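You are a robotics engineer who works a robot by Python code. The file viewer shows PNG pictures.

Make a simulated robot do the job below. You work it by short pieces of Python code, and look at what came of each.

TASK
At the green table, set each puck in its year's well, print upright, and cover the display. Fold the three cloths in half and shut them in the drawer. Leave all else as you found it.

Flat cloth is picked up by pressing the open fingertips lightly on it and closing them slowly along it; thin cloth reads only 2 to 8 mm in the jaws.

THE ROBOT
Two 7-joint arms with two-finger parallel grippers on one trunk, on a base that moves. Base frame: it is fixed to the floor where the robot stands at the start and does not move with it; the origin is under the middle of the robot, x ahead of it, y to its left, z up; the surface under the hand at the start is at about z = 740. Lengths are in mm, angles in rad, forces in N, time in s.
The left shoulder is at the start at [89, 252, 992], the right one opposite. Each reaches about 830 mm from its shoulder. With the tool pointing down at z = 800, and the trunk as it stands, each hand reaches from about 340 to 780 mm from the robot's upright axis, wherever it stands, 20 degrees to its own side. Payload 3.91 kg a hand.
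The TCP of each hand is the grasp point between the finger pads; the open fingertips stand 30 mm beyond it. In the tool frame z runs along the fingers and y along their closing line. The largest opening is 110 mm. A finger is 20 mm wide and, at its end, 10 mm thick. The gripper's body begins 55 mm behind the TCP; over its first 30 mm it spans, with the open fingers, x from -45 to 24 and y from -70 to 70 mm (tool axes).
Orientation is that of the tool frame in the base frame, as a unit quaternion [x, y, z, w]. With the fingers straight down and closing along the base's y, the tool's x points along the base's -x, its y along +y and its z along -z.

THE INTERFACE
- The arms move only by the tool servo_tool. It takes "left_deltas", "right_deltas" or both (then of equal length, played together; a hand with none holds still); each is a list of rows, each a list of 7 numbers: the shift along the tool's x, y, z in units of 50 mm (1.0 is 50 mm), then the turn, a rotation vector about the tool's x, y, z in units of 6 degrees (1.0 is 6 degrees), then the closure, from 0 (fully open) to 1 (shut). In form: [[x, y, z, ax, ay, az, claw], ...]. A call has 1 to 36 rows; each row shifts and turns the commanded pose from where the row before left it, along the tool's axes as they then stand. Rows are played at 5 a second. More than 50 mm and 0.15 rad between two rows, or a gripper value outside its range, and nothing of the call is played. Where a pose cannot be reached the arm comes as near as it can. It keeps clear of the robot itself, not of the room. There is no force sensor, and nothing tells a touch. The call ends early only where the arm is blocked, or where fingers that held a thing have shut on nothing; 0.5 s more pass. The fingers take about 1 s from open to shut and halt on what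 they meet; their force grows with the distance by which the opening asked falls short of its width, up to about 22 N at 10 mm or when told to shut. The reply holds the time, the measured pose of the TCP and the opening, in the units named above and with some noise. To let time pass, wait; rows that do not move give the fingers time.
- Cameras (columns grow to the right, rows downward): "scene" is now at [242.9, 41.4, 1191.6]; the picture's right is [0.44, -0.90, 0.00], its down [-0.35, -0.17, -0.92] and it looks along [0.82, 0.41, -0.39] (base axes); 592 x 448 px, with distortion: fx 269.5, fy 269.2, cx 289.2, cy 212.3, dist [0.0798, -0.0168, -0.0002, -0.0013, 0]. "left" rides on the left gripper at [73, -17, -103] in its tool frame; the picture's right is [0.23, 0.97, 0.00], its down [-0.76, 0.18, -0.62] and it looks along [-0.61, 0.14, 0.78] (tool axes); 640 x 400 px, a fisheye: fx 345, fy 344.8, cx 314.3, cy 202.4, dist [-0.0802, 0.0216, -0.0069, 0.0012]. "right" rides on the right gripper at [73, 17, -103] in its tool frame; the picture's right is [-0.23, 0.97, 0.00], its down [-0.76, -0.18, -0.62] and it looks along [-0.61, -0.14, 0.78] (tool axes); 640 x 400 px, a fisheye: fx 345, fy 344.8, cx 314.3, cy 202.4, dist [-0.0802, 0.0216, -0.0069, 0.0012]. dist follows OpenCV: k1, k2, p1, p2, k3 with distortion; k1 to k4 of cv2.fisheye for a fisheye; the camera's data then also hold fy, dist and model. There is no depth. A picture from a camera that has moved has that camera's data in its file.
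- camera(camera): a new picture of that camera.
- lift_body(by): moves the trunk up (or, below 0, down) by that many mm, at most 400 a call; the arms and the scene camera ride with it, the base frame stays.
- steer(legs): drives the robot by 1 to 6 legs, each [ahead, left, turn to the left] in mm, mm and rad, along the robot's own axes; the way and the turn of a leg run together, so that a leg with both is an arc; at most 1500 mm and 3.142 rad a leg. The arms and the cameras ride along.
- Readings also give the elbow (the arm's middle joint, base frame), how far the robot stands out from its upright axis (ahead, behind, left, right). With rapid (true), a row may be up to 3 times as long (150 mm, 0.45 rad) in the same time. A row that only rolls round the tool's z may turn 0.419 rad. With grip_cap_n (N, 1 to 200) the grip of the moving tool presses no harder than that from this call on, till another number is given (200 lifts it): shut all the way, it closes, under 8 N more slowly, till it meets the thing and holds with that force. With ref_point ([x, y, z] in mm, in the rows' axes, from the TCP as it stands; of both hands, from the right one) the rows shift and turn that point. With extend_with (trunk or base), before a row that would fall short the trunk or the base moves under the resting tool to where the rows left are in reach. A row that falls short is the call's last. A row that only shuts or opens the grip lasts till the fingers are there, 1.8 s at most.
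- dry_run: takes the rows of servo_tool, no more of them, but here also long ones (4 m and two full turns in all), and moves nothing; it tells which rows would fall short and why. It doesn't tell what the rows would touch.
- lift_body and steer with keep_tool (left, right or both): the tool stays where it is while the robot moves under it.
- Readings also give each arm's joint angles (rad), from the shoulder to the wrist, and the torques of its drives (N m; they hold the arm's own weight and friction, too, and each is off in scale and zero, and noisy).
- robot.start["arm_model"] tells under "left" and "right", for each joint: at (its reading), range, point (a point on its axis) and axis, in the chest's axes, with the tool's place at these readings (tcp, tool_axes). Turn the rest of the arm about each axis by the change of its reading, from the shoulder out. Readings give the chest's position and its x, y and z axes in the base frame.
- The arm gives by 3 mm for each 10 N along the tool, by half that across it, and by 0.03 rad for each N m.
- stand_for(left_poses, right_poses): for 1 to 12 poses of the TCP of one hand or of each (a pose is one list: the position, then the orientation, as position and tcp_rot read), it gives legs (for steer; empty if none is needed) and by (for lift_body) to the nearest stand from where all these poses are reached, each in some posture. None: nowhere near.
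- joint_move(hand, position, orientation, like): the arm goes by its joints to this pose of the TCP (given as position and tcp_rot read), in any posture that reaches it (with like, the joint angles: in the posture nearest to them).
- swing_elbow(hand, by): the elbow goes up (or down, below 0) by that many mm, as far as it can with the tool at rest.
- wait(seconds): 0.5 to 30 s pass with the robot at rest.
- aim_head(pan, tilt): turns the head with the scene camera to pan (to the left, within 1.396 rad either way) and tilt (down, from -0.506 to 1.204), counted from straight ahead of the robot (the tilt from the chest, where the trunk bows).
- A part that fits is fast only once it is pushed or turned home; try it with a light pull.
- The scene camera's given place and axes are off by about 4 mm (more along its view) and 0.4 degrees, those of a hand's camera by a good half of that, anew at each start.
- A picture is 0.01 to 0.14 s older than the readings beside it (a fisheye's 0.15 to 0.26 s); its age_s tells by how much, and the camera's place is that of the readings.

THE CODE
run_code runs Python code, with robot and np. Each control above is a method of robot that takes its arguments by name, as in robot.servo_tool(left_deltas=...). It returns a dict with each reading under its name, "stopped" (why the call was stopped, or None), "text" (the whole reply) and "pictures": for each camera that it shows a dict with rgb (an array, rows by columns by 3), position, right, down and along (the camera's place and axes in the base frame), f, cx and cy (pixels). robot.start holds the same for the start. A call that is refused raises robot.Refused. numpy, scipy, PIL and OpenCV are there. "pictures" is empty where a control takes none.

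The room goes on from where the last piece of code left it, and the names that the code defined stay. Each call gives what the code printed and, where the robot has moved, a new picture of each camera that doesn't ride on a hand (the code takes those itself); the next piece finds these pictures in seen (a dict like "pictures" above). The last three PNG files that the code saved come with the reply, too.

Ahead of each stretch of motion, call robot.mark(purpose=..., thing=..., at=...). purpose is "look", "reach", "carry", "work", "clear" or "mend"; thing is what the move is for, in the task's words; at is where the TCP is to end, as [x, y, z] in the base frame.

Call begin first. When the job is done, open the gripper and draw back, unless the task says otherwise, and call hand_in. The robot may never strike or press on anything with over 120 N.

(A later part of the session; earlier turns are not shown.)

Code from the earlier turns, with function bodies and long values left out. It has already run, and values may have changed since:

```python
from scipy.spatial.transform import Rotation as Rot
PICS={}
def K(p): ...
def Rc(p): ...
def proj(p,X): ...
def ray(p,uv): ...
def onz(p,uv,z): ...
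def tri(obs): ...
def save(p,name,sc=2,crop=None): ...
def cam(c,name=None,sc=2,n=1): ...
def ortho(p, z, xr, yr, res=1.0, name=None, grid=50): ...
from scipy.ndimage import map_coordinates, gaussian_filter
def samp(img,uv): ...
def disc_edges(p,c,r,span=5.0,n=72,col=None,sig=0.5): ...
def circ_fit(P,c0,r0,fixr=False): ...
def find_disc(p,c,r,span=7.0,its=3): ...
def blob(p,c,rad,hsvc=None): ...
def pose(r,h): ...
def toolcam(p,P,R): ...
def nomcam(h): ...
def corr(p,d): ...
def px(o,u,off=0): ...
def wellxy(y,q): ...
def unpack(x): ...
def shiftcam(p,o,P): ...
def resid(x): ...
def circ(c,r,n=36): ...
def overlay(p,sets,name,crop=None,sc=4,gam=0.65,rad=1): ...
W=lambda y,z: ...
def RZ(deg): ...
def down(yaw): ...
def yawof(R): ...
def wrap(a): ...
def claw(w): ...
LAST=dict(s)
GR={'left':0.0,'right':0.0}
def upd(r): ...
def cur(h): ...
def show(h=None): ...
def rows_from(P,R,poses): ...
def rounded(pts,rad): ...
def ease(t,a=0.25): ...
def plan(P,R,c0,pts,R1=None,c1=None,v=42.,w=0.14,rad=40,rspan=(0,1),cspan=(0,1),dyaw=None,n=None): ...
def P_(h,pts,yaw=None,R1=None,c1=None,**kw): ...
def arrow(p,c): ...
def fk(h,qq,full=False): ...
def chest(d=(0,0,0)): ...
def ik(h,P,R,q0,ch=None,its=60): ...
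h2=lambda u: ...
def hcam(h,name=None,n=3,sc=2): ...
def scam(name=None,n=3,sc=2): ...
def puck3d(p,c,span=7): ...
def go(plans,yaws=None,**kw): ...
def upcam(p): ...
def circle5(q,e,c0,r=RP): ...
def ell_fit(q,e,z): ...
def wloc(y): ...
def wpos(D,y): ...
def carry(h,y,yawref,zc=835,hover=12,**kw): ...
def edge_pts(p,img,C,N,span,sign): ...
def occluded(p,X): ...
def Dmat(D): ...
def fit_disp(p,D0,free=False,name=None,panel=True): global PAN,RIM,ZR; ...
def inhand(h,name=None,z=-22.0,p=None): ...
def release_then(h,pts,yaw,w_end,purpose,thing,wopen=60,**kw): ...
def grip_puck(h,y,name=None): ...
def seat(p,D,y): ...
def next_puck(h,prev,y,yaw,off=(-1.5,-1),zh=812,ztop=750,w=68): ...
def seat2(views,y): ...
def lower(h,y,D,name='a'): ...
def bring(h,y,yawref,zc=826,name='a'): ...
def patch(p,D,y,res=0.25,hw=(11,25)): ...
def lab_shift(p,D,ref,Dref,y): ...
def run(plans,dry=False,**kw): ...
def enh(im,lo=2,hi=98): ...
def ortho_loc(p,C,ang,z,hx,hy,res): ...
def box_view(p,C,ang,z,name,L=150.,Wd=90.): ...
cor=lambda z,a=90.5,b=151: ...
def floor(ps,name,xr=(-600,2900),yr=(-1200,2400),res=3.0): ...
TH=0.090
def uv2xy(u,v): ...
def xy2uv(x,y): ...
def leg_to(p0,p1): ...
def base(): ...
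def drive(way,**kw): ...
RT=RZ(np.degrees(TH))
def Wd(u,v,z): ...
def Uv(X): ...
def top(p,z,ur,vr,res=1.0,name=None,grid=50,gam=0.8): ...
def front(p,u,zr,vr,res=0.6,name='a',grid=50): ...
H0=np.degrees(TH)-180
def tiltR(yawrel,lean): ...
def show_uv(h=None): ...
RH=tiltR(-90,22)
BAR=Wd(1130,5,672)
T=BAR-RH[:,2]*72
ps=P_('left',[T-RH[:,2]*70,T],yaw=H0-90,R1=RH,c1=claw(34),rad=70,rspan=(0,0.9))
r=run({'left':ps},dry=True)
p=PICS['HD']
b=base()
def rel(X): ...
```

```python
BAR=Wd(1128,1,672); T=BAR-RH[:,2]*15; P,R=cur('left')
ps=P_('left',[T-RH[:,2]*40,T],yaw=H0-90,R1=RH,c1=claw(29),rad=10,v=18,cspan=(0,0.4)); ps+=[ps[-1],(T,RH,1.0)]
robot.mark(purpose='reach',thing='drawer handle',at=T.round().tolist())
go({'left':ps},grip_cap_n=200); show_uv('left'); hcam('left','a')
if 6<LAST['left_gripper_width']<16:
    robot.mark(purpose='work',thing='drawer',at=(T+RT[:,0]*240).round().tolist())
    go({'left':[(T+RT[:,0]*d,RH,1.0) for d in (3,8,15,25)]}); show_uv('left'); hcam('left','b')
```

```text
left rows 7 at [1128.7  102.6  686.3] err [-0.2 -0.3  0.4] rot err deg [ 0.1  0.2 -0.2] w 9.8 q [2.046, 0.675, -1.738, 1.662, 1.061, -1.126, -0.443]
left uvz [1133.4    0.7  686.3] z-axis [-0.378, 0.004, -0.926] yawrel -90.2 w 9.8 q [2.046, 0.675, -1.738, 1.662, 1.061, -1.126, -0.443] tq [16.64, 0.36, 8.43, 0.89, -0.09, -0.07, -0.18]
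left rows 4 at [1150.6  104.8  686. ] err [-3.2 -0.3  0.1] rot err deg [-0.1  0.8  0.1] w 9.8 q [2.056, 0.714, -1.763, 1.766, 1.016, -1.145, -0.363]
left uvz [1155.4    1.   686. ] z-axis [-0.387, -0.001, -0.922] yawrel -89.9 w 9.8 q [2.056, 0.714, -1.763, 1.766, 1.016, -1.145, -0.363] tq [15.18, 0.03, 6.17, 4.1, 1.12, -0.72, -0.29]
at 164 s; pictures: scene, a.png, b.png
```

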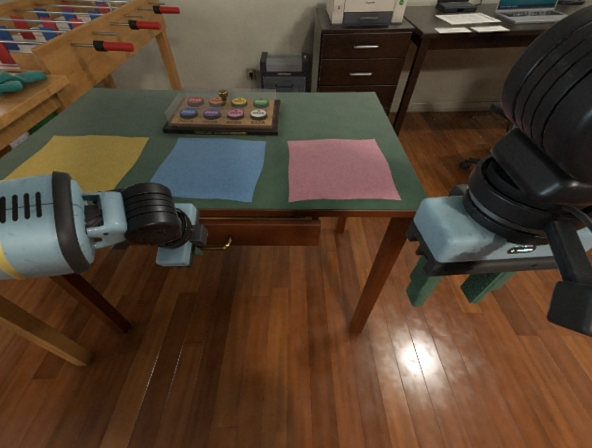

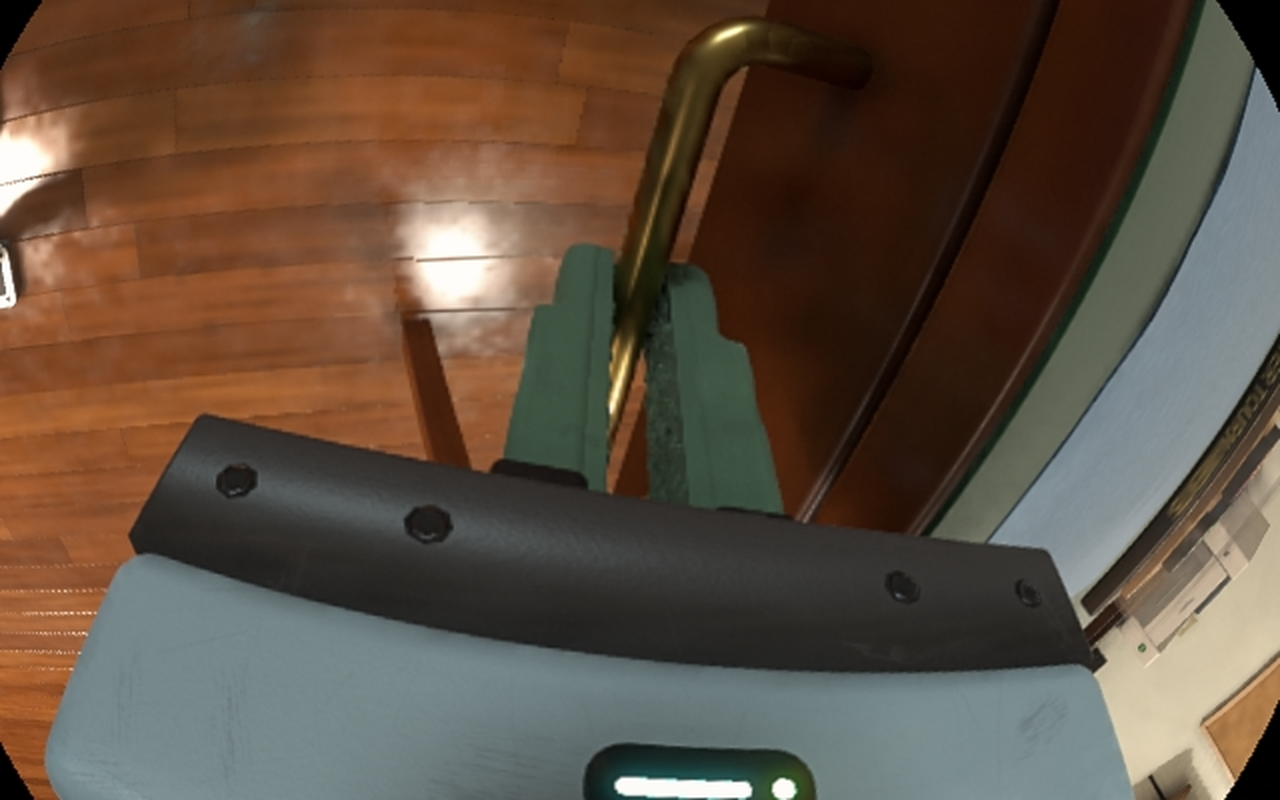

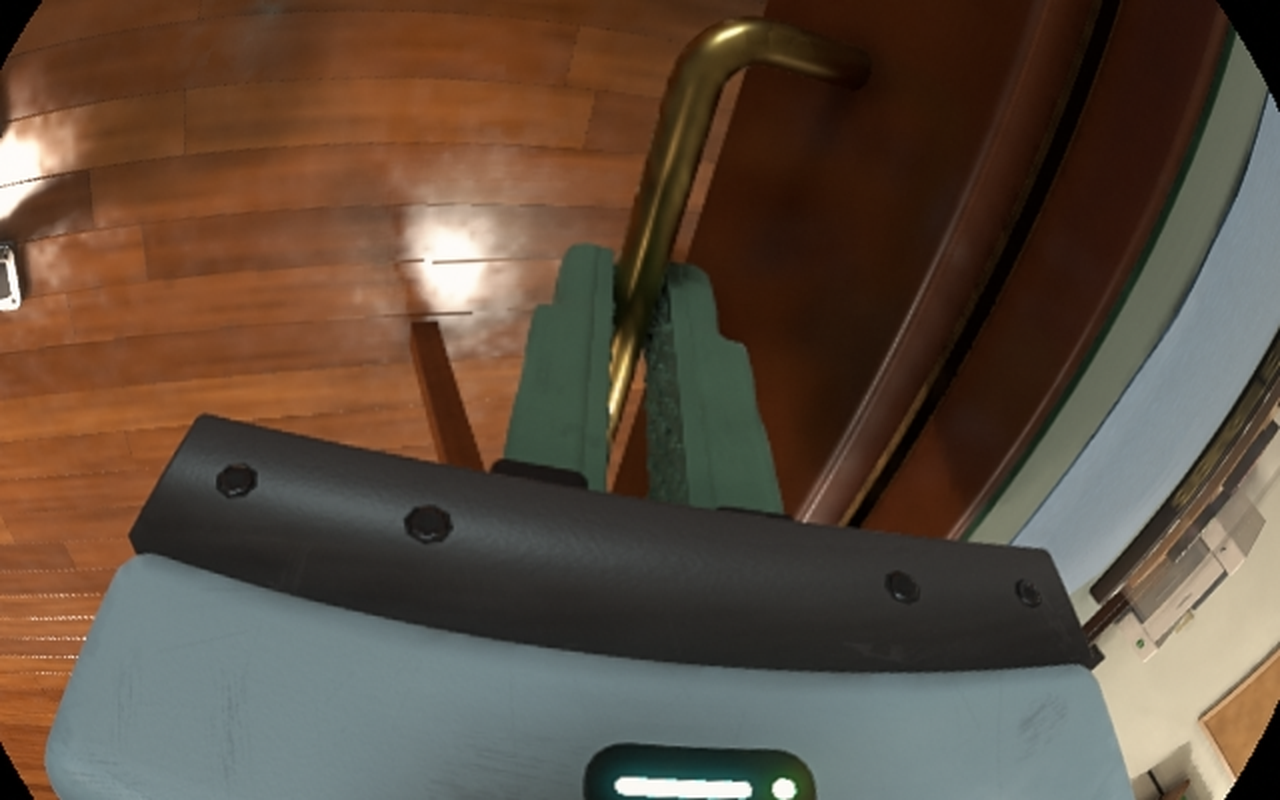

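```python
P,R=cur('left'); TD=T.copy()
ps=P_('left',[P+RT[:,0]*218],v=24)
r=run({'left':ps},dry=True)
if 'every row' in r['text']:
    go({'left':ps}); show_uv('left'); p=scam('S17',n=6); hcam('left','HD2')
    top(p,650,(1000,1450),(-350,350),0.6,'a')
```

```text
left hand would fall short: row 13 (row 13: joint 4 at its end (1 is at the shoulder); short by 5.0 mm and 0.0 rad; the last pose is in reach with the trunk moved by 50.0 mm; with extend_with the robot looks for a place from which the rows are in reach)
at 164 s; pictures: scene
```

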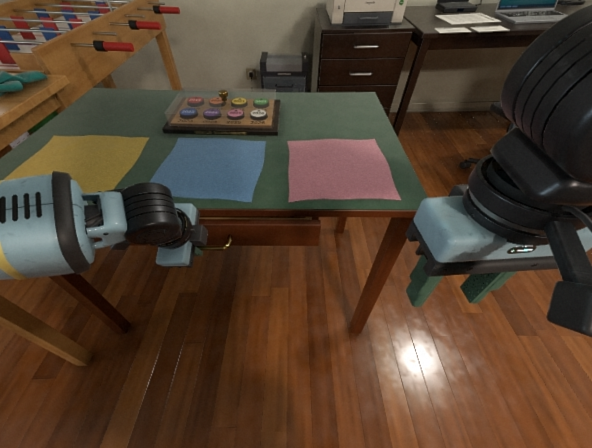

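```python
P,R=cur('left'); B0=P+R[:,2]*15; N=14; ps=[]
for f in ease(np.arange(1,N+1)/N):
    Rk=Rot.from_rotvec(RT[:,1]*np.radians(-16*f)).as_matrix()@R; ps.append((B0+RT[:,0]*220*f-Rk[:,2]*15,Rk,1.0))
r=run({'left':ps},dry=True)
if 'every row' in r['text']:
    go({'left':ps}); show_uv('left'); p=scam('S17',n=6); hcam('left','HD2')
    top(p,650,(1000,1450),(-350,350),0.6,'a')
```

```text
every row is in reach
left rows 14 at [1364.3  124.6  689.8] err [-1.4  0.4  2.7] rot err deg [ 0.2 -0.1  0.1] w 9.8 q [2.021, 0.922, -1.806, 2.379, 1.098, -1.384, -0.056]
left uvz [1370.     1.5  689.8] z-axis [-0.116, 0.002, -0.993] yawrel -89.8 w 9.8 q [2.021, 0.922, -1.806, 2.379, 1.098, -1.384, -0.056] tq [8.6, 1.2, 4.42, 5.78, 1.71, -1.04, -0.23]
at 168 s; pictures: scene, S17.png, HD2.png, a.png
```

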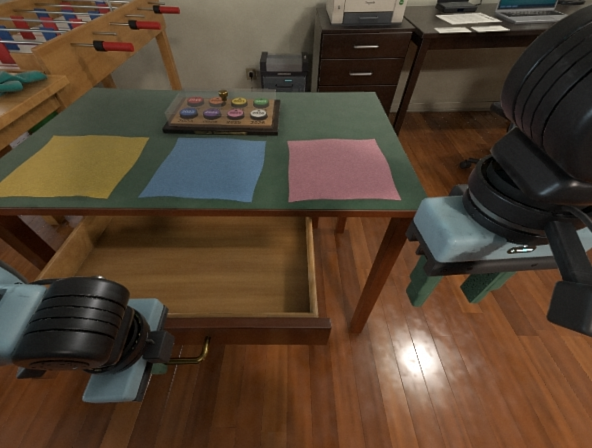

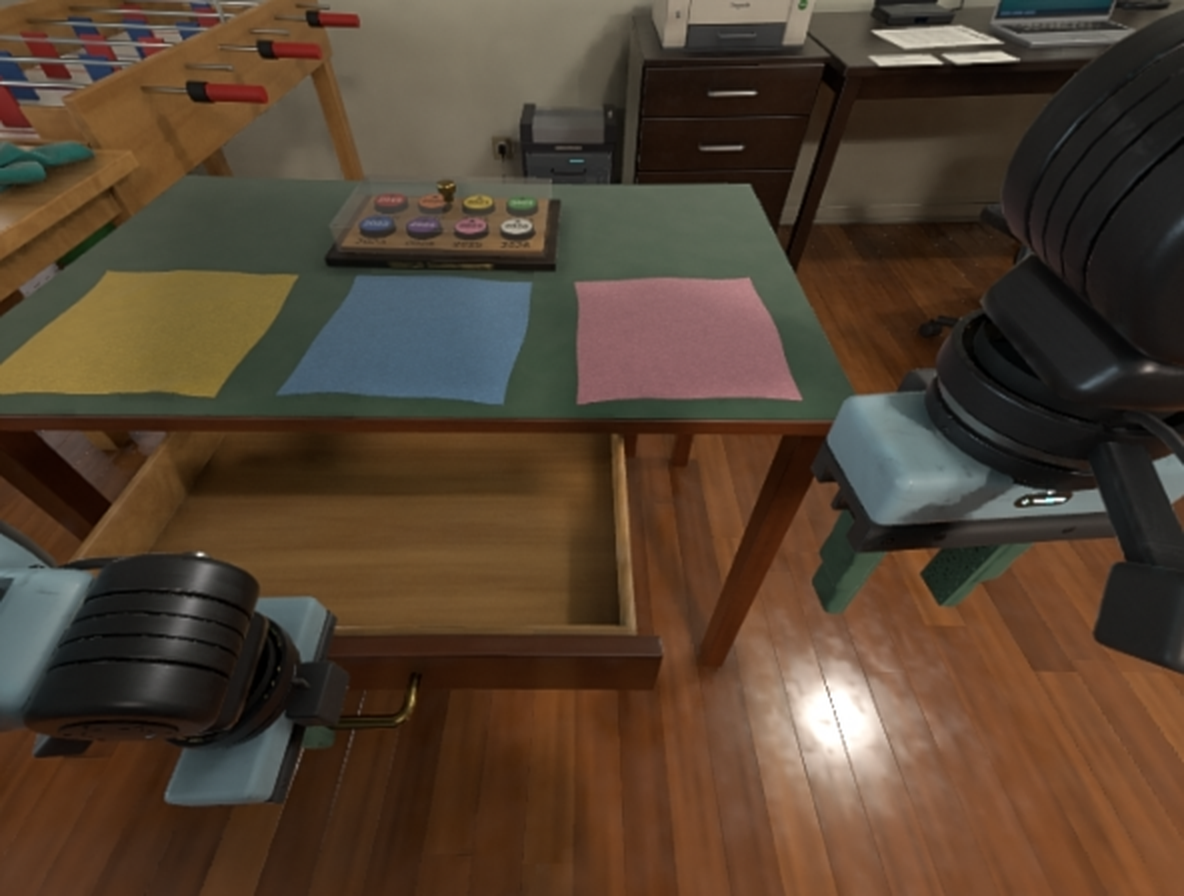

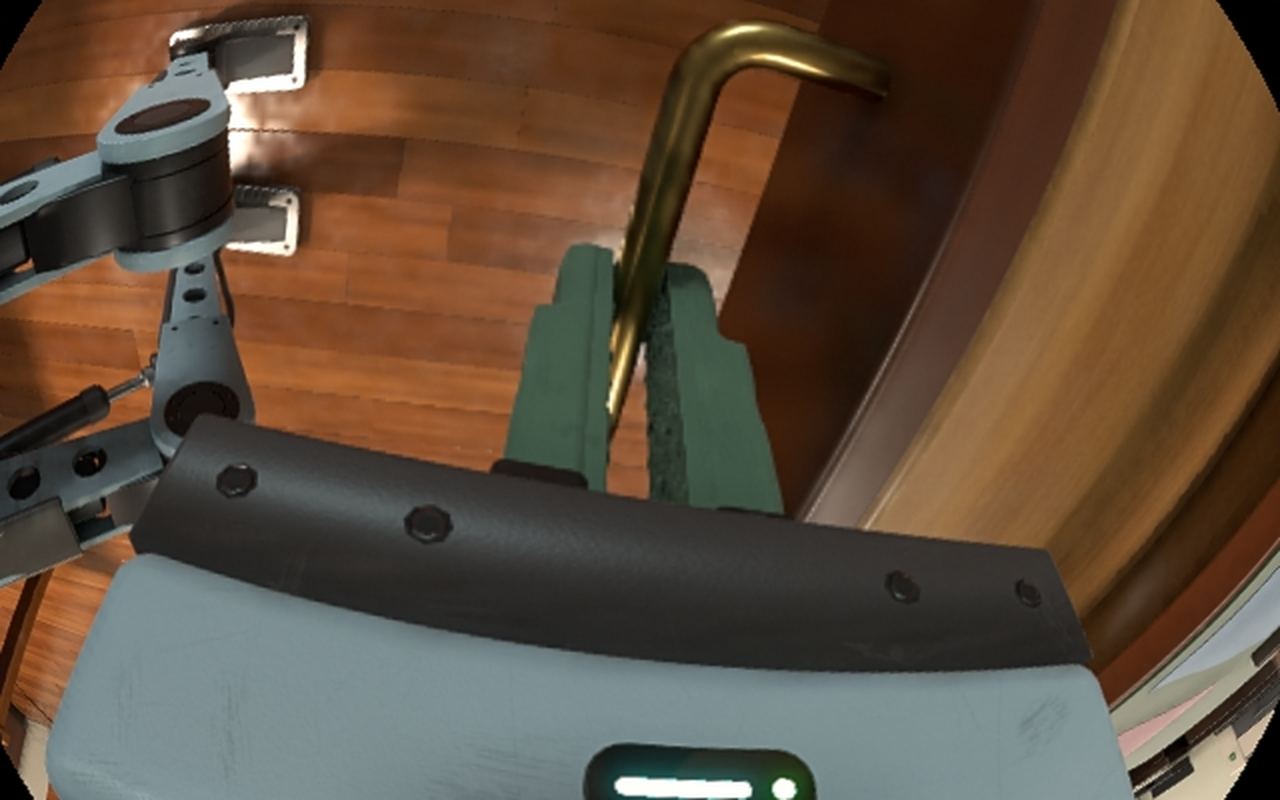

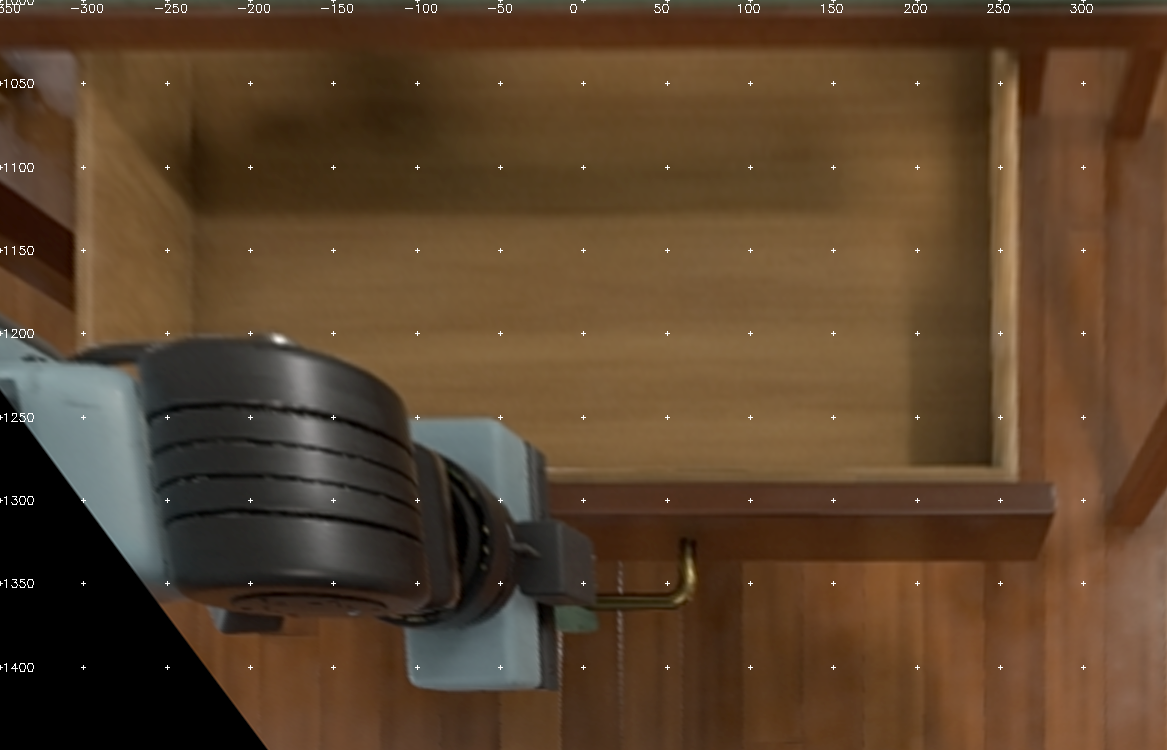

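```python
RL=down(H0-90); RR=down(H0+90); SP=90
P,R=cur('left'); robot.mark(purpose='clear',thing='drawer handle',at=(P-R[:,2]*40).round().tolist())
go({'left':[(P,R,claw(30))]},quiet=True)
ub,vb=xy2uv(*base()[:2]); du,dv=1600-ub,305-vb
P,R=cur('left'); TL=Wd(938-du,328-SP-dv,822); TR=Wd(938-du,328+SP-dv,825)
pl=P_('left',[P+[0,0,135],TL],yaw=H0-90,R1=RL,c1=claw(32),rad=70,rspan=(0.15,1))
pr=P_('right',[TR],yaw=H0+90,R1=RR,c1=claw(32),n=max(len(pl),16))
r=run({'left':pl,'right':pr},dry=True)
if 'every row' in r['text']:
    robot.mark(purpose='reach',thing='pink cloth',at=Wd(938,328-SP,822).round().tolist())
    r=go({'left':pl,'right':pr},{'left':H0-90,'right':H0+90})
    if not r.get('short'):
        drive([(1600,305,-180)]); show_uv(); hcam('left','PL',n=5); hcam('right','PR',n=5); scam('S18',n=5)
```

```text
every row is in reach
left rows 16 at [1069.   237.6  822.1] err [0.1 0.4 0.1] rot err deg [ 0.1 -0.1 -0.4] w 32.8 q [2.244, 0.094, -1.583, 0.873, 1.611, -1.592, -0.81]
right rows 16 at [1052.9  416.6  825.3] err [0.2 0.2 0.3] rot err deg [ 0.2 -0.1 -0.2] w 33.5 q [2.185, 0.26, -1.447, 1.023, 1.492, -1.669, -0.799]
legs [[147.47, -98.34, -0.01]] now u,v [1600.   300.6] heading to room -179.7 took 1.8 stopped None out [720.0, 320.0, 320.0, 380.0]
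left uvz [937.6 241.9 822.6] z-axis [0.004, 0.001, -1.0] yawrel -90.7 w 32.8 q [2.246, 0.093, -1.583, 0.871, 1.611, -1.592, -0.81] tq [20.49, -0.46, 6.82, 0.29, 0.1, -0.24, -0.15]
right uvz [938.9 420.2 824.8] z-axis [-0.0, -0.003, -1.0] yawrel 89.9 w 33.5 q [2.183, 0.264, -1.443, 1.028, 1.492, -1.663, -0.805] tq [23.04, 0.48, 6.8, 0.83, -0.14, -0.17, -0.04]
at 174 s; pictures: scene, PL.png, PR.png, S18.png
```

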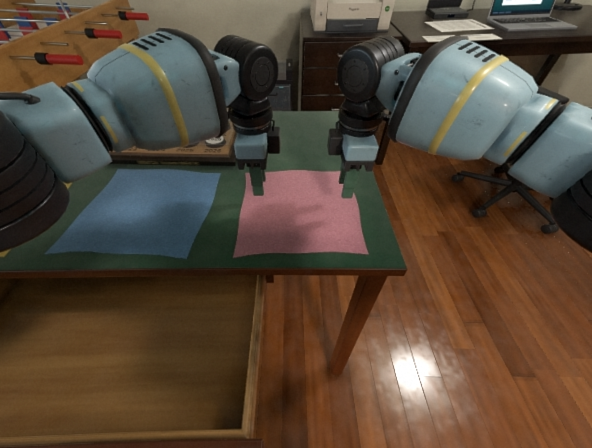

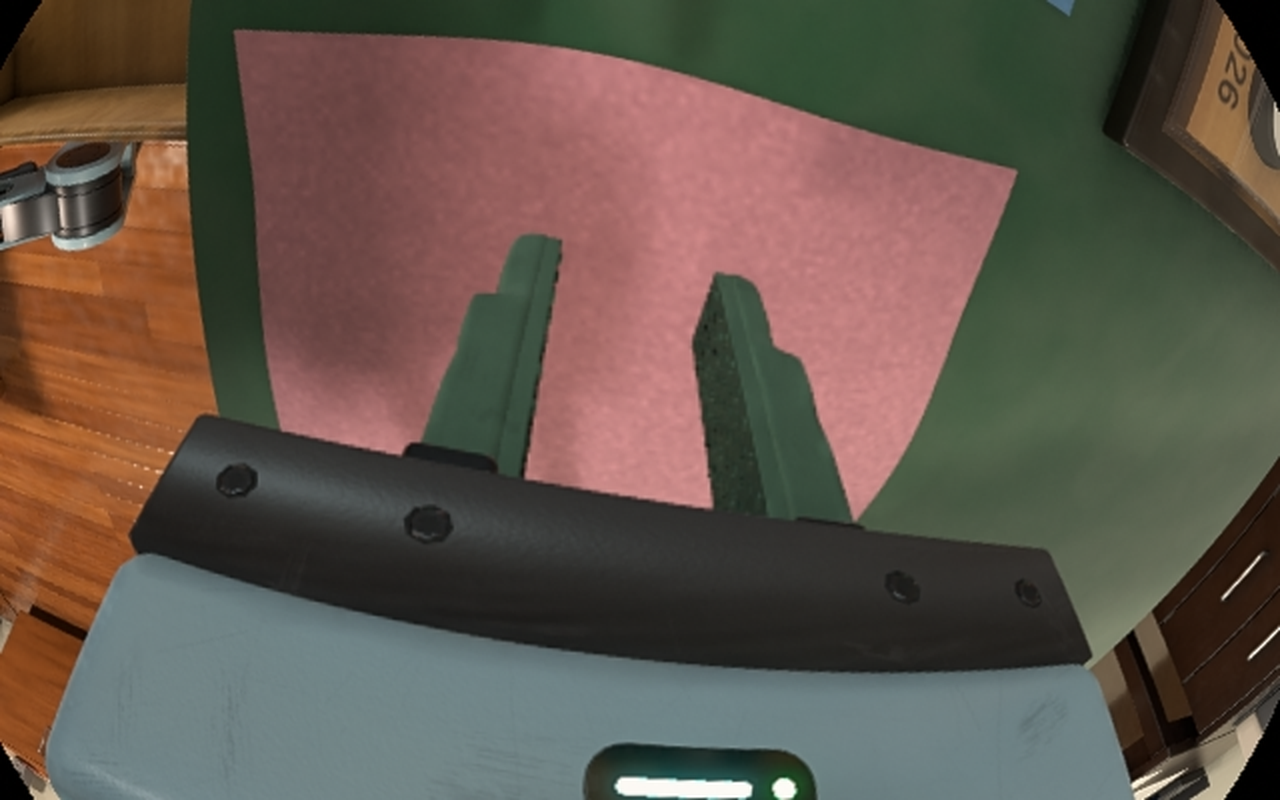

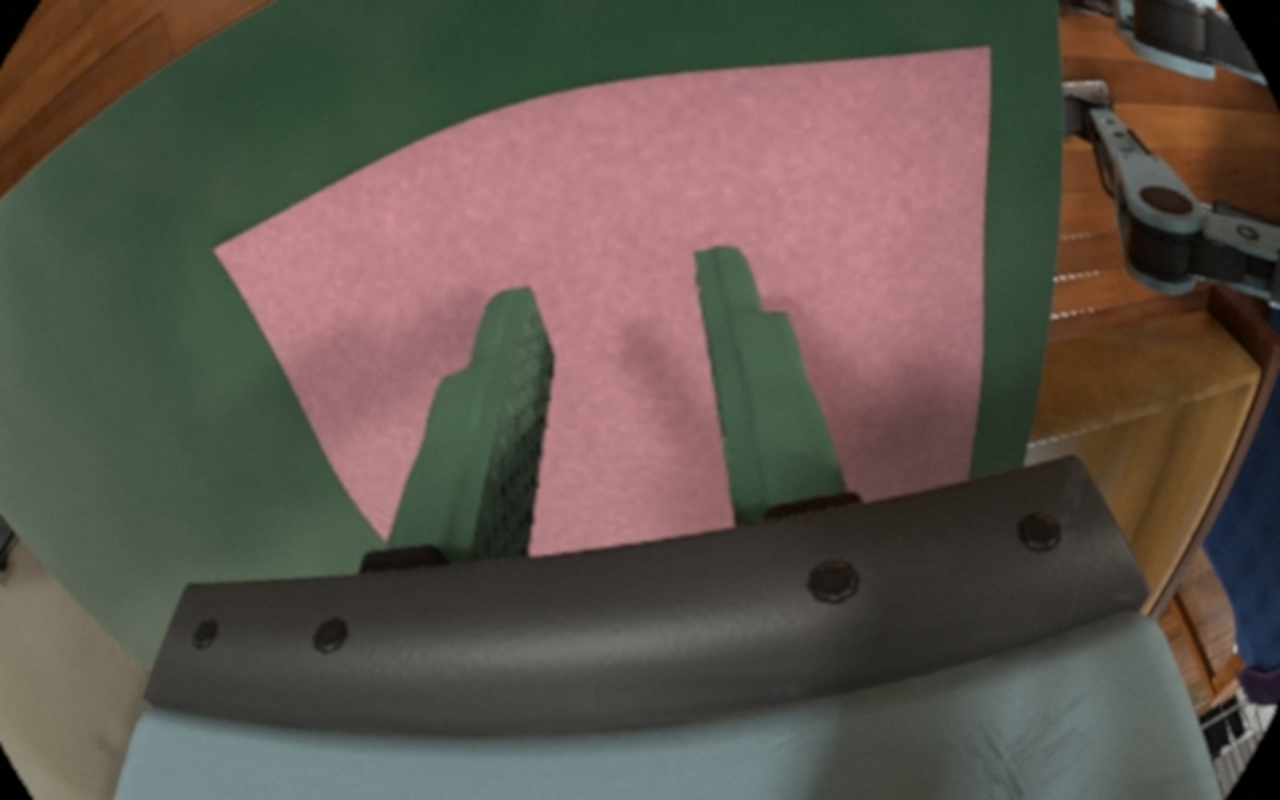

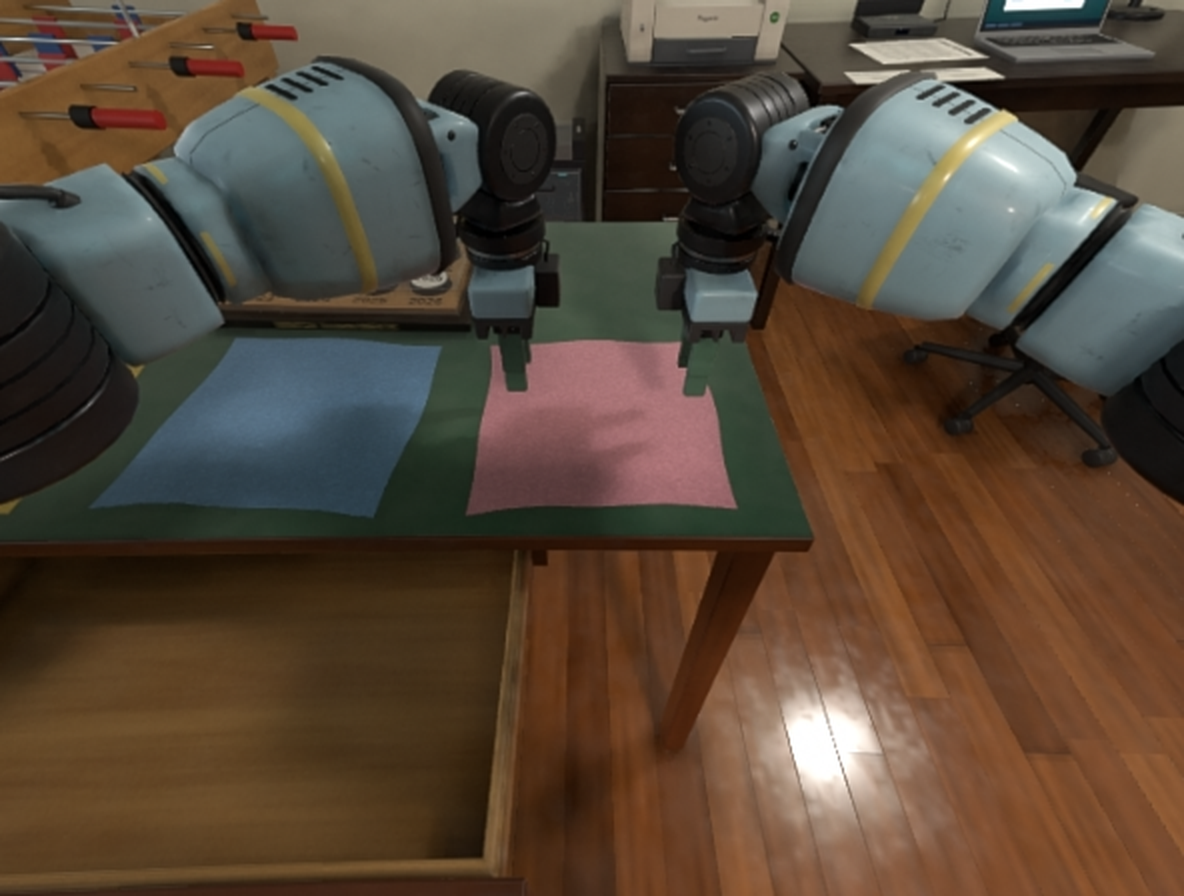

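```python
def cmask(im,col):
    f=im.astype(float)+1; r,g,b=f[...,0],f[...,1],f[...,2]
    if col=='pink': return (r-g)/(r+g)+0.6*np.clip((b-g)/(b+g),-1,0.03)*2, 0.03
    if col=='blue': return (b-g)/(b+g), 0.0
    if col=='yellow': return (r-g)/(r+g)+0.5*(g-b)/(g+b), 0.08
def edges(p,z,col,vs,u0=938,half=(112,140)):
    """far and near edge (u) of the cloth at the given v"""
    out=[]
    for v in vs:
        e=[]
        for sg in(-1,1):
            us=u0+sg*np.arange(half[0],half[1],0.1); vals=[]
            for dv in(-2,0,2): vals.append(samp(p['rgb'].astype(float),proj(p,np.c_[us,np.full(len(us),v+dv),np.full(len(us),z)]@RT.T)))
            c=np.mean(vals,0); d=c[:40].mean(0)-c[-40:].mean(0); t=(c-c[-40:].mean(0))@d/(d@d); g=-np.gradient(gaussian_filter(t,5,mode='nearest')); i=np.argmax(g); w=np.clip(g-0.4*g[i],0,None)
            e.append((us*w).sum()/w.sum())
        out.append(e)
    return np.array(out)
vs=np.arange(215,445,15)
for n in ('S7','S17'): e=edges(PICS[n],741.5,'pink',vs); print(n,'len',(e[:,1]-e[:,0]),'\n   mid',e.mean(1))
for n,vv in(('PL',vs[:7]),('PR',vs[-7:])):
    for z in(734,738): e=edges(PICS[n],z,'pink',vv); print(n,z,'len',(e[:,1]-e[:,0]),'mid',e.mean(1))
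a=top(PICS['PL'],735,(780,1110),(160,400),0.5,'a'); b=top(PICS['PR'],735,(780,1110),(260,500),0.5,'b')
```

```text
S7 len [241.8 234.9 246.9 247.1 250.3 252.3 252.6 254.7 253.3 251.6 249.5 247.4 245.8 246.2 248.8 249.8] 
   mid [940.4 935.7 940.5 939.2 938.5 937.1 935.8 934.8 934.6 934.7 935.5 935.9 936.6 936.9 937.7 937.7]
S17 len [251.3 250.  248.4 247.9 249.3 251.3 254.7 254.8 254.2 251.8 250.3 248.9 245.8 247.7 250.3 254.9] 
   mid [942.6 940.5 938.7 937.6 935.5 934.9 934.  933.9 933.2 933.6 933.6 933.8 935.1 935.1 935.2 934.8]
PL 734 len [251.5 249.1 247.5 247.5 249.5 251.5 253.1] mid [942.3 940.4 938.7 937.2 935.9 934.9 934.1]
PL 738 len [246.  243.7 242.2 242.5 244.6 246.5 248. ] mid [942.4 940.5 938.8 937.3 936.2 935.1 934.3]
PR 734 len [256.1 254.3 251.9 250.9 251.5 253.5 256.7] mid [926.9 926.8 927.  927.4 927.8 928.1 928. ]
PR 738 len [252.  249.5 247.  245.9 246.  247.8 250.9] mid [927.1 927.4 927.7 928.1 928.4 928.7 928.6]
at 174 s; pictures: a.png, b.png
```

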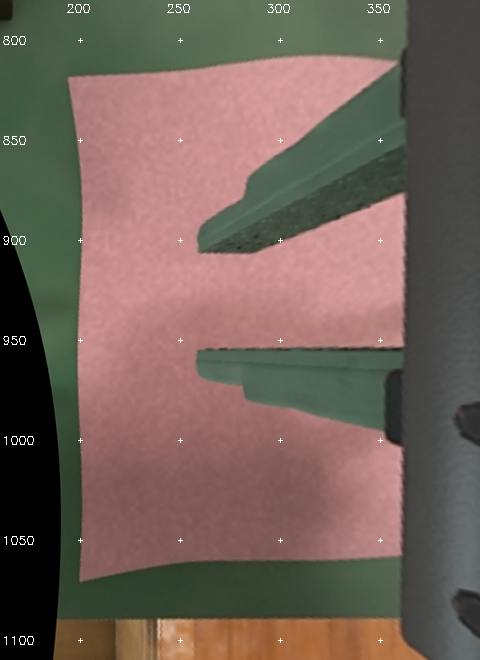

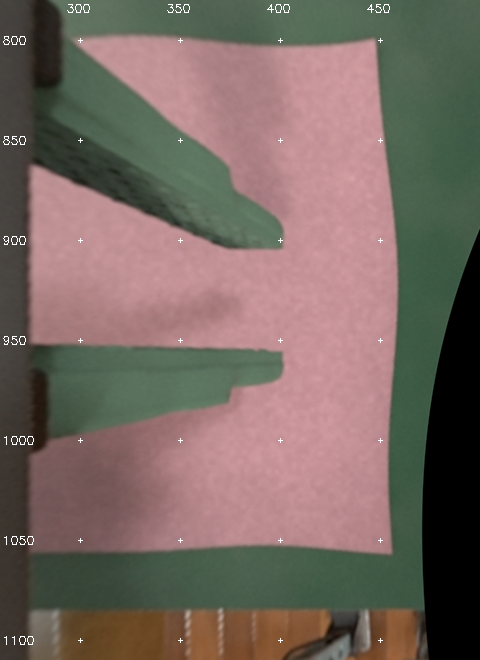

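```python
def both(TL,TR,viaL=(),viaR=(),c1=None,RLn=None,RRn=None,**kw):
    a=lambda **k: P_('left',[*viaL,TL],R1=RL if RLn is None else RLn,c1=c1,**{**kw,**k}); b=lambda **k: P_('right',[*viaR,TR],R1=RR if RRn is None else RRn,c1=c1,**{**kw,**k})
    n=max(len(a()),len(b())); return {'left':a(n=n),'right':b(n=n)}
def press(TL,TR,thing):
    up=np.array([0,0,1.]); pl=both(TL+9*up,TR+9*up,[TL+30*up],[TR+30*up],v=20,rad=20)
    for dz in(5,2,0,0):
        pl['left'].append((TL+dz*up,RL,GR['left'])); pl['right'].append((TR+dz*up,RR,GR['right']))
    robot.mark(purpose='reach',thing=thing,at=TL.round().tolist()); go(pl); show_uv()
TL=Wd(939.3,236,760.7); TR=Wd(927.3,421,763.8)
press(TL,TR,'pink cloth'); hcam('left','a'); hcam('right','b')
```

```text
left rows 8 at [914.7 319.5 768. ] err [0.4 0.  7.3] rot err deg [ 0.  -0.2 -0.2] w 30.4 q [2.152, 0.108, -1.593, 0.887, 1.552, -1.52, -0.801]
right rows 8 at [885.4 502.8 770.9] err [-0.3  0.2  7.1] rot err deg [-0.   0.6  0. ] w 30.8 q [2.098, 0.225, -1.457, 0.937, 1.429, -1.576, -0.862]
left uvz [939.7 236.  768. ] z-axis [0.003, -0.0, -1.0] yawrel -90.2 w 30.4 q [2.152, 0.108, -1.593, 0.887, 1.552, -1.52, -0.801] tq [14.65, -0.98, 3.65, 0.38, -0.06, 0.24, -0.03]
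right uvz [927.  421.2 770.9] z-axis [-0.011, 0.001, -1.0] yawrel 90.0 w 30.8 q [2.098, 0.225, -1.457, 0.937, 1.429, -1.576, -0.862] tq [16.01, -0.73, 3.04, 0.71, 0.12, -0.15, -0.06]
at 176 s; pictures: scene, a.png, b.png
```

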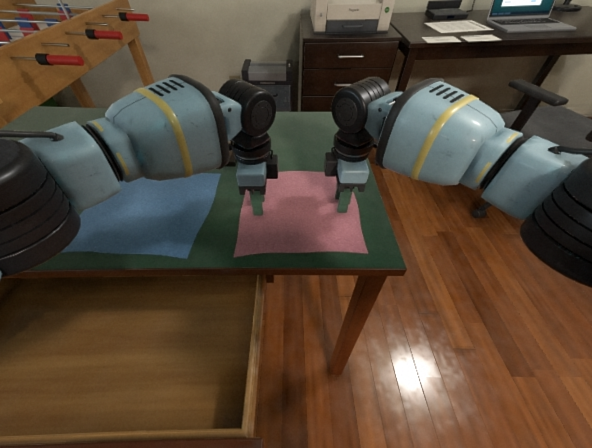

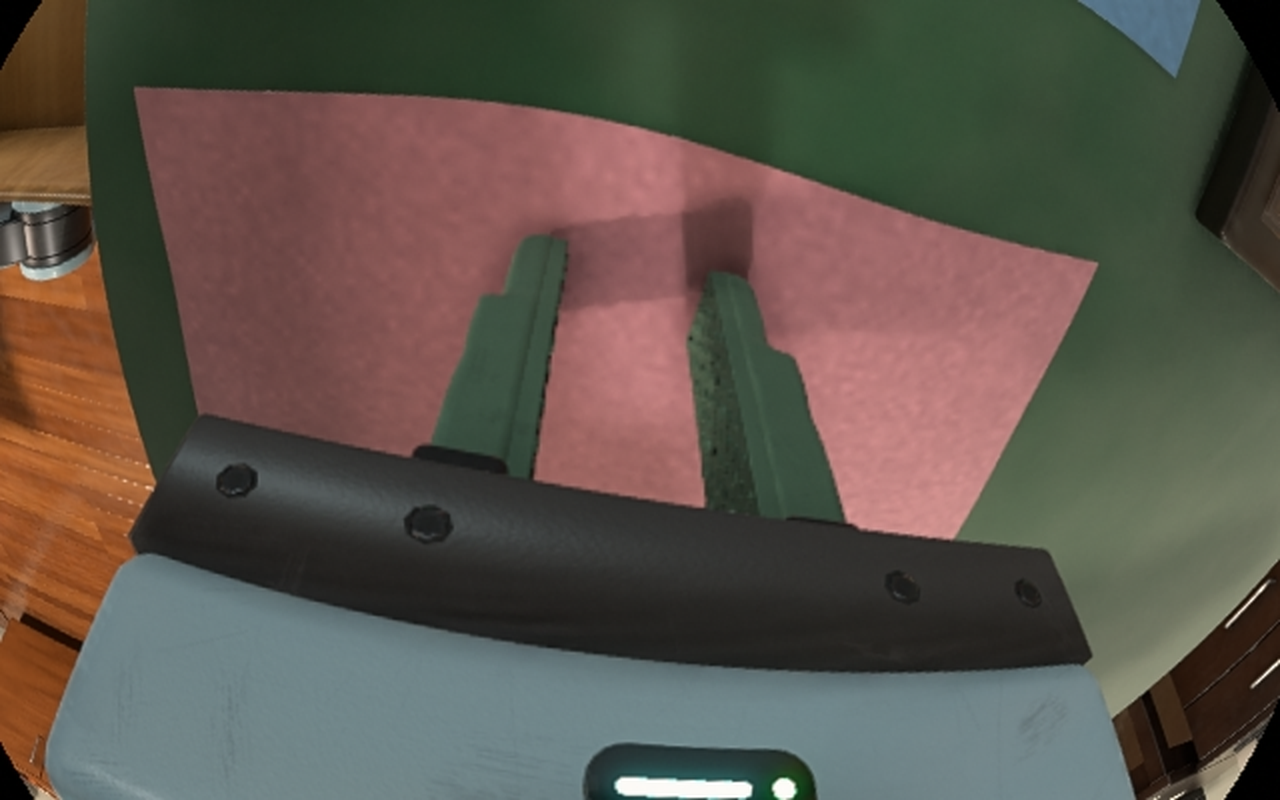

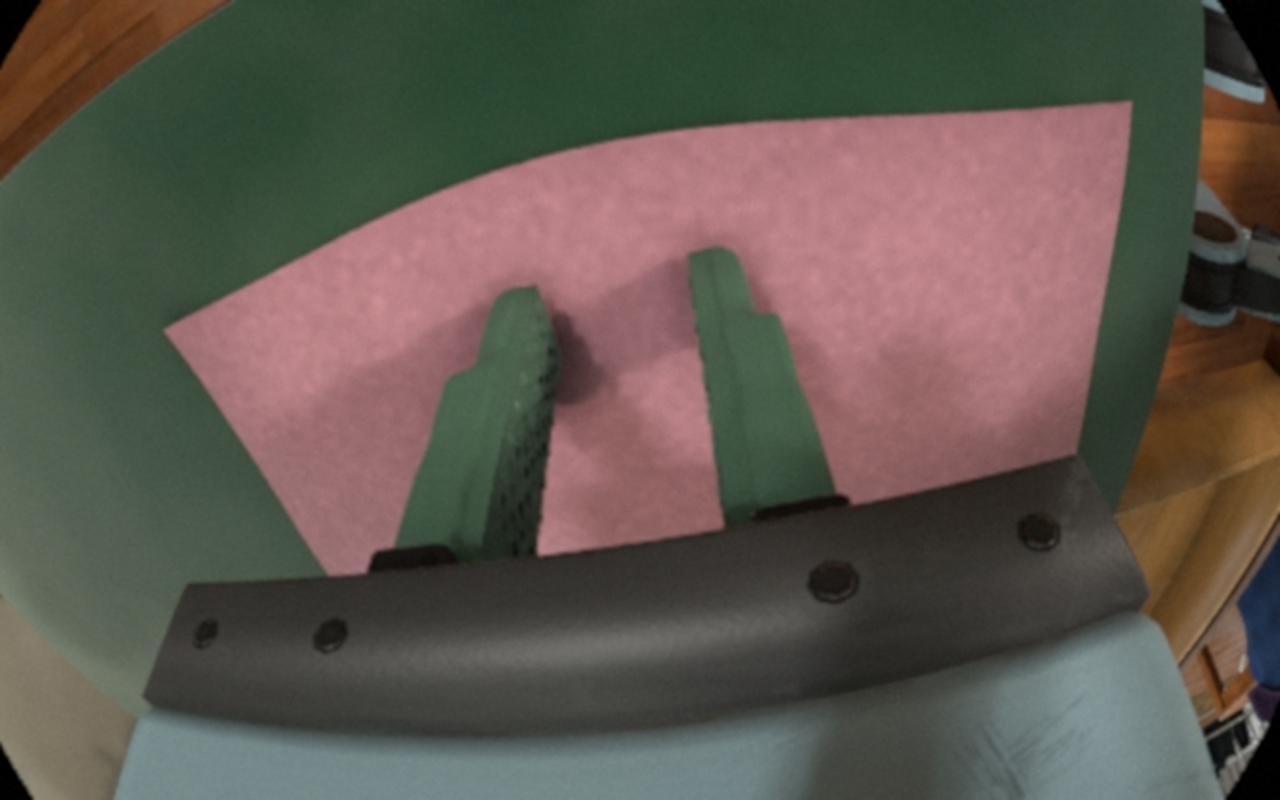

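```python
def raw(rowsL,rowsR,**kw):
    r=upd(robot.servo_tool(left_deltas=rowsL,right_deltas=rowsR,**kw)); GR['left']=rowsL[-1][6]; GR['right']=rowsR[-1][6]
    if r['stopped']: print('STOPPED',r['stopped'])
    return r
robot.mark(purpose='work',thing='pink cloth (pinch its middle line)',at=cur('left')[0].round().tolist())
rw=[[0,0,-3/50,0,0,0,claw(32)]]
raw(rw,rw); show_uv()
if LAST['left_position'][2]<769.3:
    rw=[[0,0,0,0,0,0,claw(w)] for w in(26,20,14,7,0)]
    raw(rw,rw); show_uv(); hcam('left','a'); hcam('right','b'); save(scam(),'c',5,(190,140,420,290))
```

```text
left uvz [939.6 236.1 768. ] z-axis [0.001, -0.001, -1.0] yawrel -90.2 w 30.4 q [2.154, 0.11, -1.593, 0.888, 1.552, -1.522, -0.799] tq [18.62, 0.05, 5.0, 0.64, -0.11, 0.09, 0.01]
right uvz [927.  421.1 770.9] z-axis [-0.008, 0.0, -1.0] yawrel 90.0 w 30.8 q [2.1, 0.225, -1.456, 0.939, 1.429, -1.578, -0.86] tq [18.61, 0.32, 4.51, 1.28, 0.0, -0.09, 0.0]
left uvz [939.6 236.3 768. ] z-axis [-0.001, -0.001, -1.0] yawrel -90.2 w 2.3 q [2.154, 0.113, -1.592, 0.897, 1.548, -1.52, -0.792] tq [17.21, 0.19, 4.94, -0.07, 0.02, -0.38, -0.02]
right uvz [926.7 420.7 771.1] z-axis [-0.006, -0.003, -1.0] yawrel 90.1 w 8.6 q [2.1, 0.223, -1.454, 0.934, 1.433, -1.581, -0.866] tq [18.34, 0.61, 4.0, 0.85, -0.01, -0.76, 0.01]
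at 183 s; pictures: scene, a.png, b.png, c.png
```

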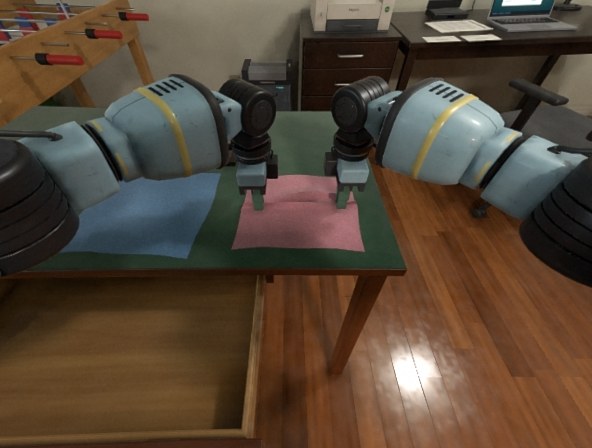

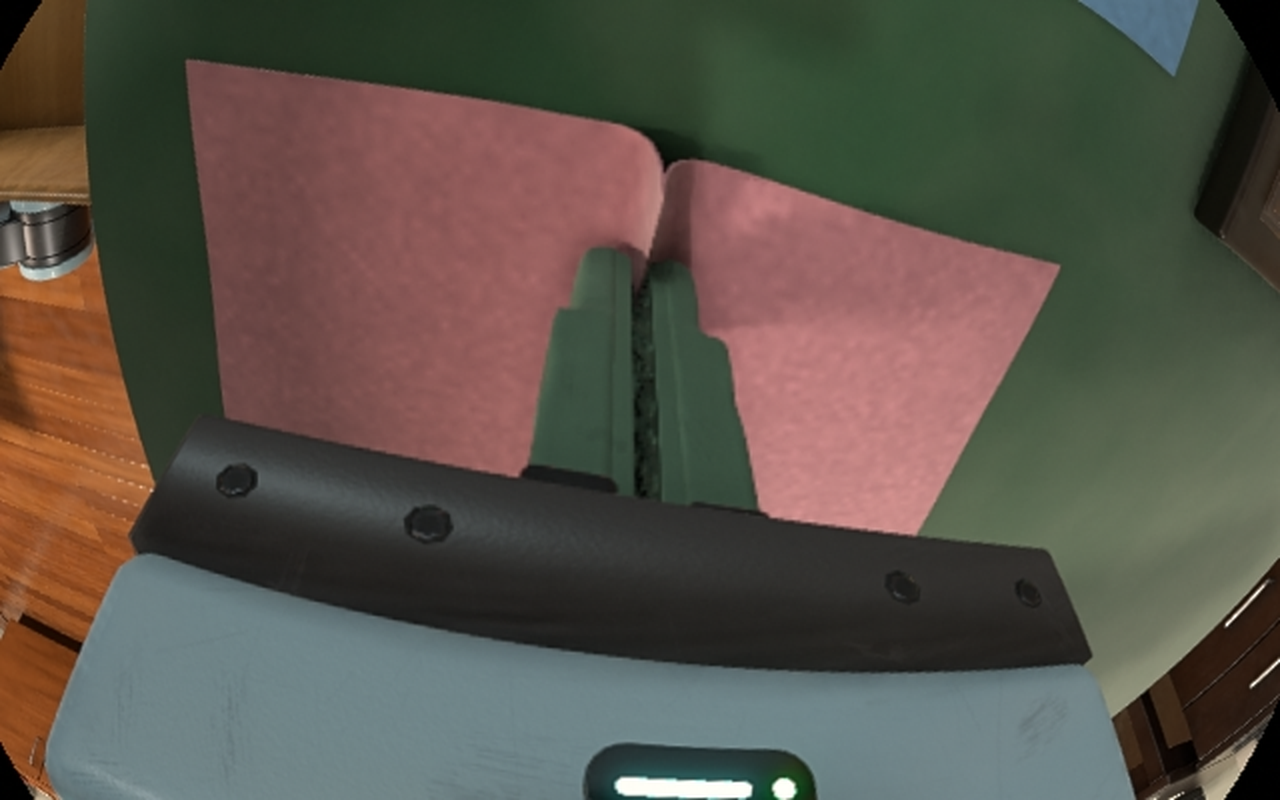

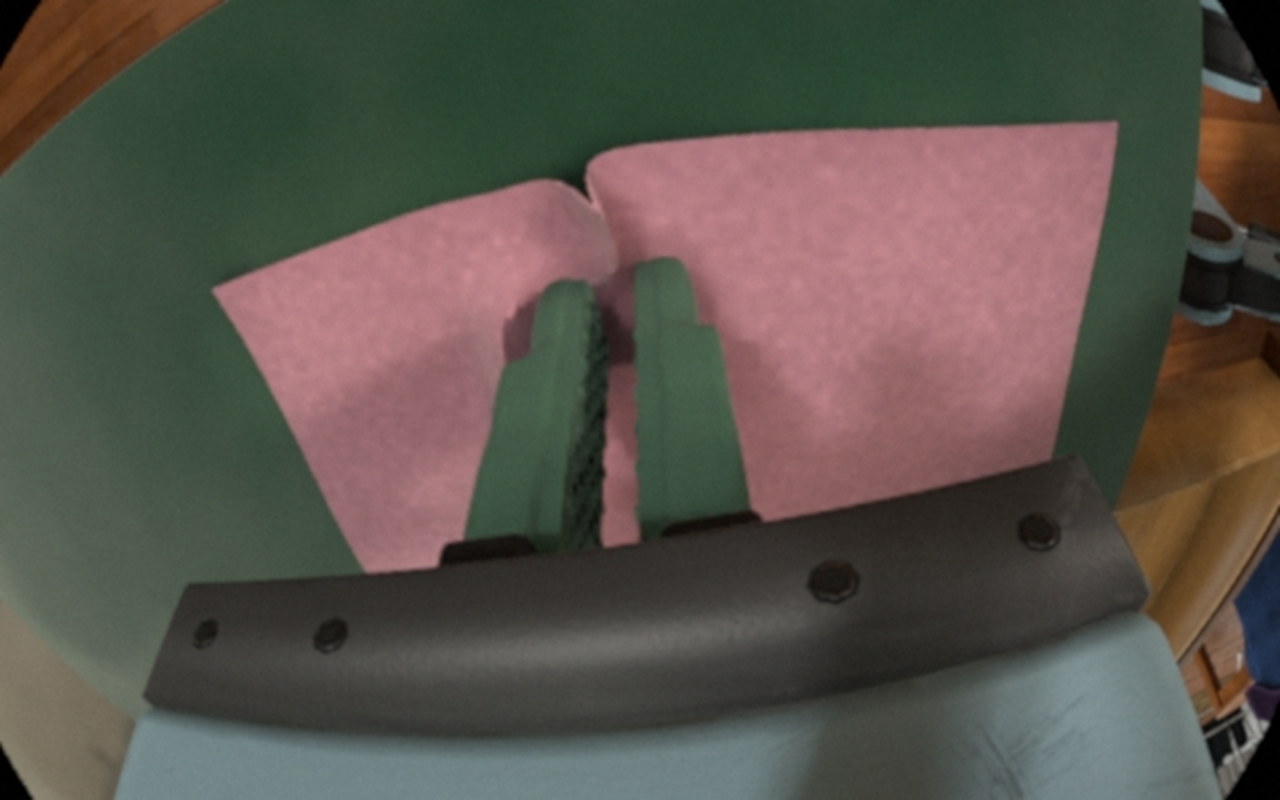

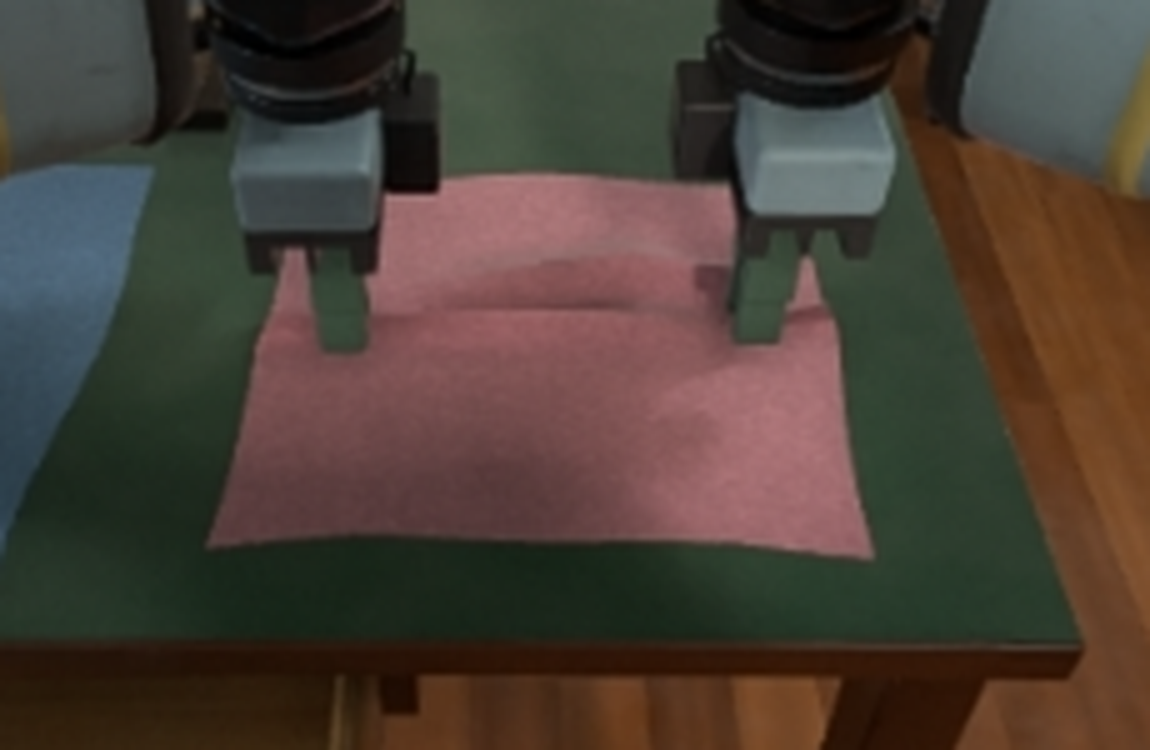

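```python
robot.mark(purpose='work',thing='pink cloth (lift by its middle line, so that it folds)',at=(cur('left')[0]+[0,0,140]).round().tolist())
rw=[[0,0,-d/50,0,0,0,1.0] for d in(6,10,14,14,10)]
raw(rw,rw); show_uv(); hcam('left','a'); hcam('right','b'); save(scam(),'c',5,(190,130,420,280))
```

```text
left uvz [939.  236.  817.7] z-axis [-0.0, -0.003, -1.0] yawrel -90.2 w 2.3 q [2.238, 0.115, -1.58, 0.902, 1.6, -1.588, -0.791] tq [21.23, -0.91, 7.2, 0.61, 0.06, -0.31, -0.12]
right uvz [926.8 420.7 821.2] z-axis [0.004, -0.002, -1.0] yawrel 89.9 w 2.0 q [2.182, 0.222, -1.445, 0.932, 1.485, -1.658, -0.86] tq [23.45, -0.25, 6.39, 0.48, -0.27, -0.26, -0.03]
at 184 s; pictures: scene, a.png, b.png, c.png
```

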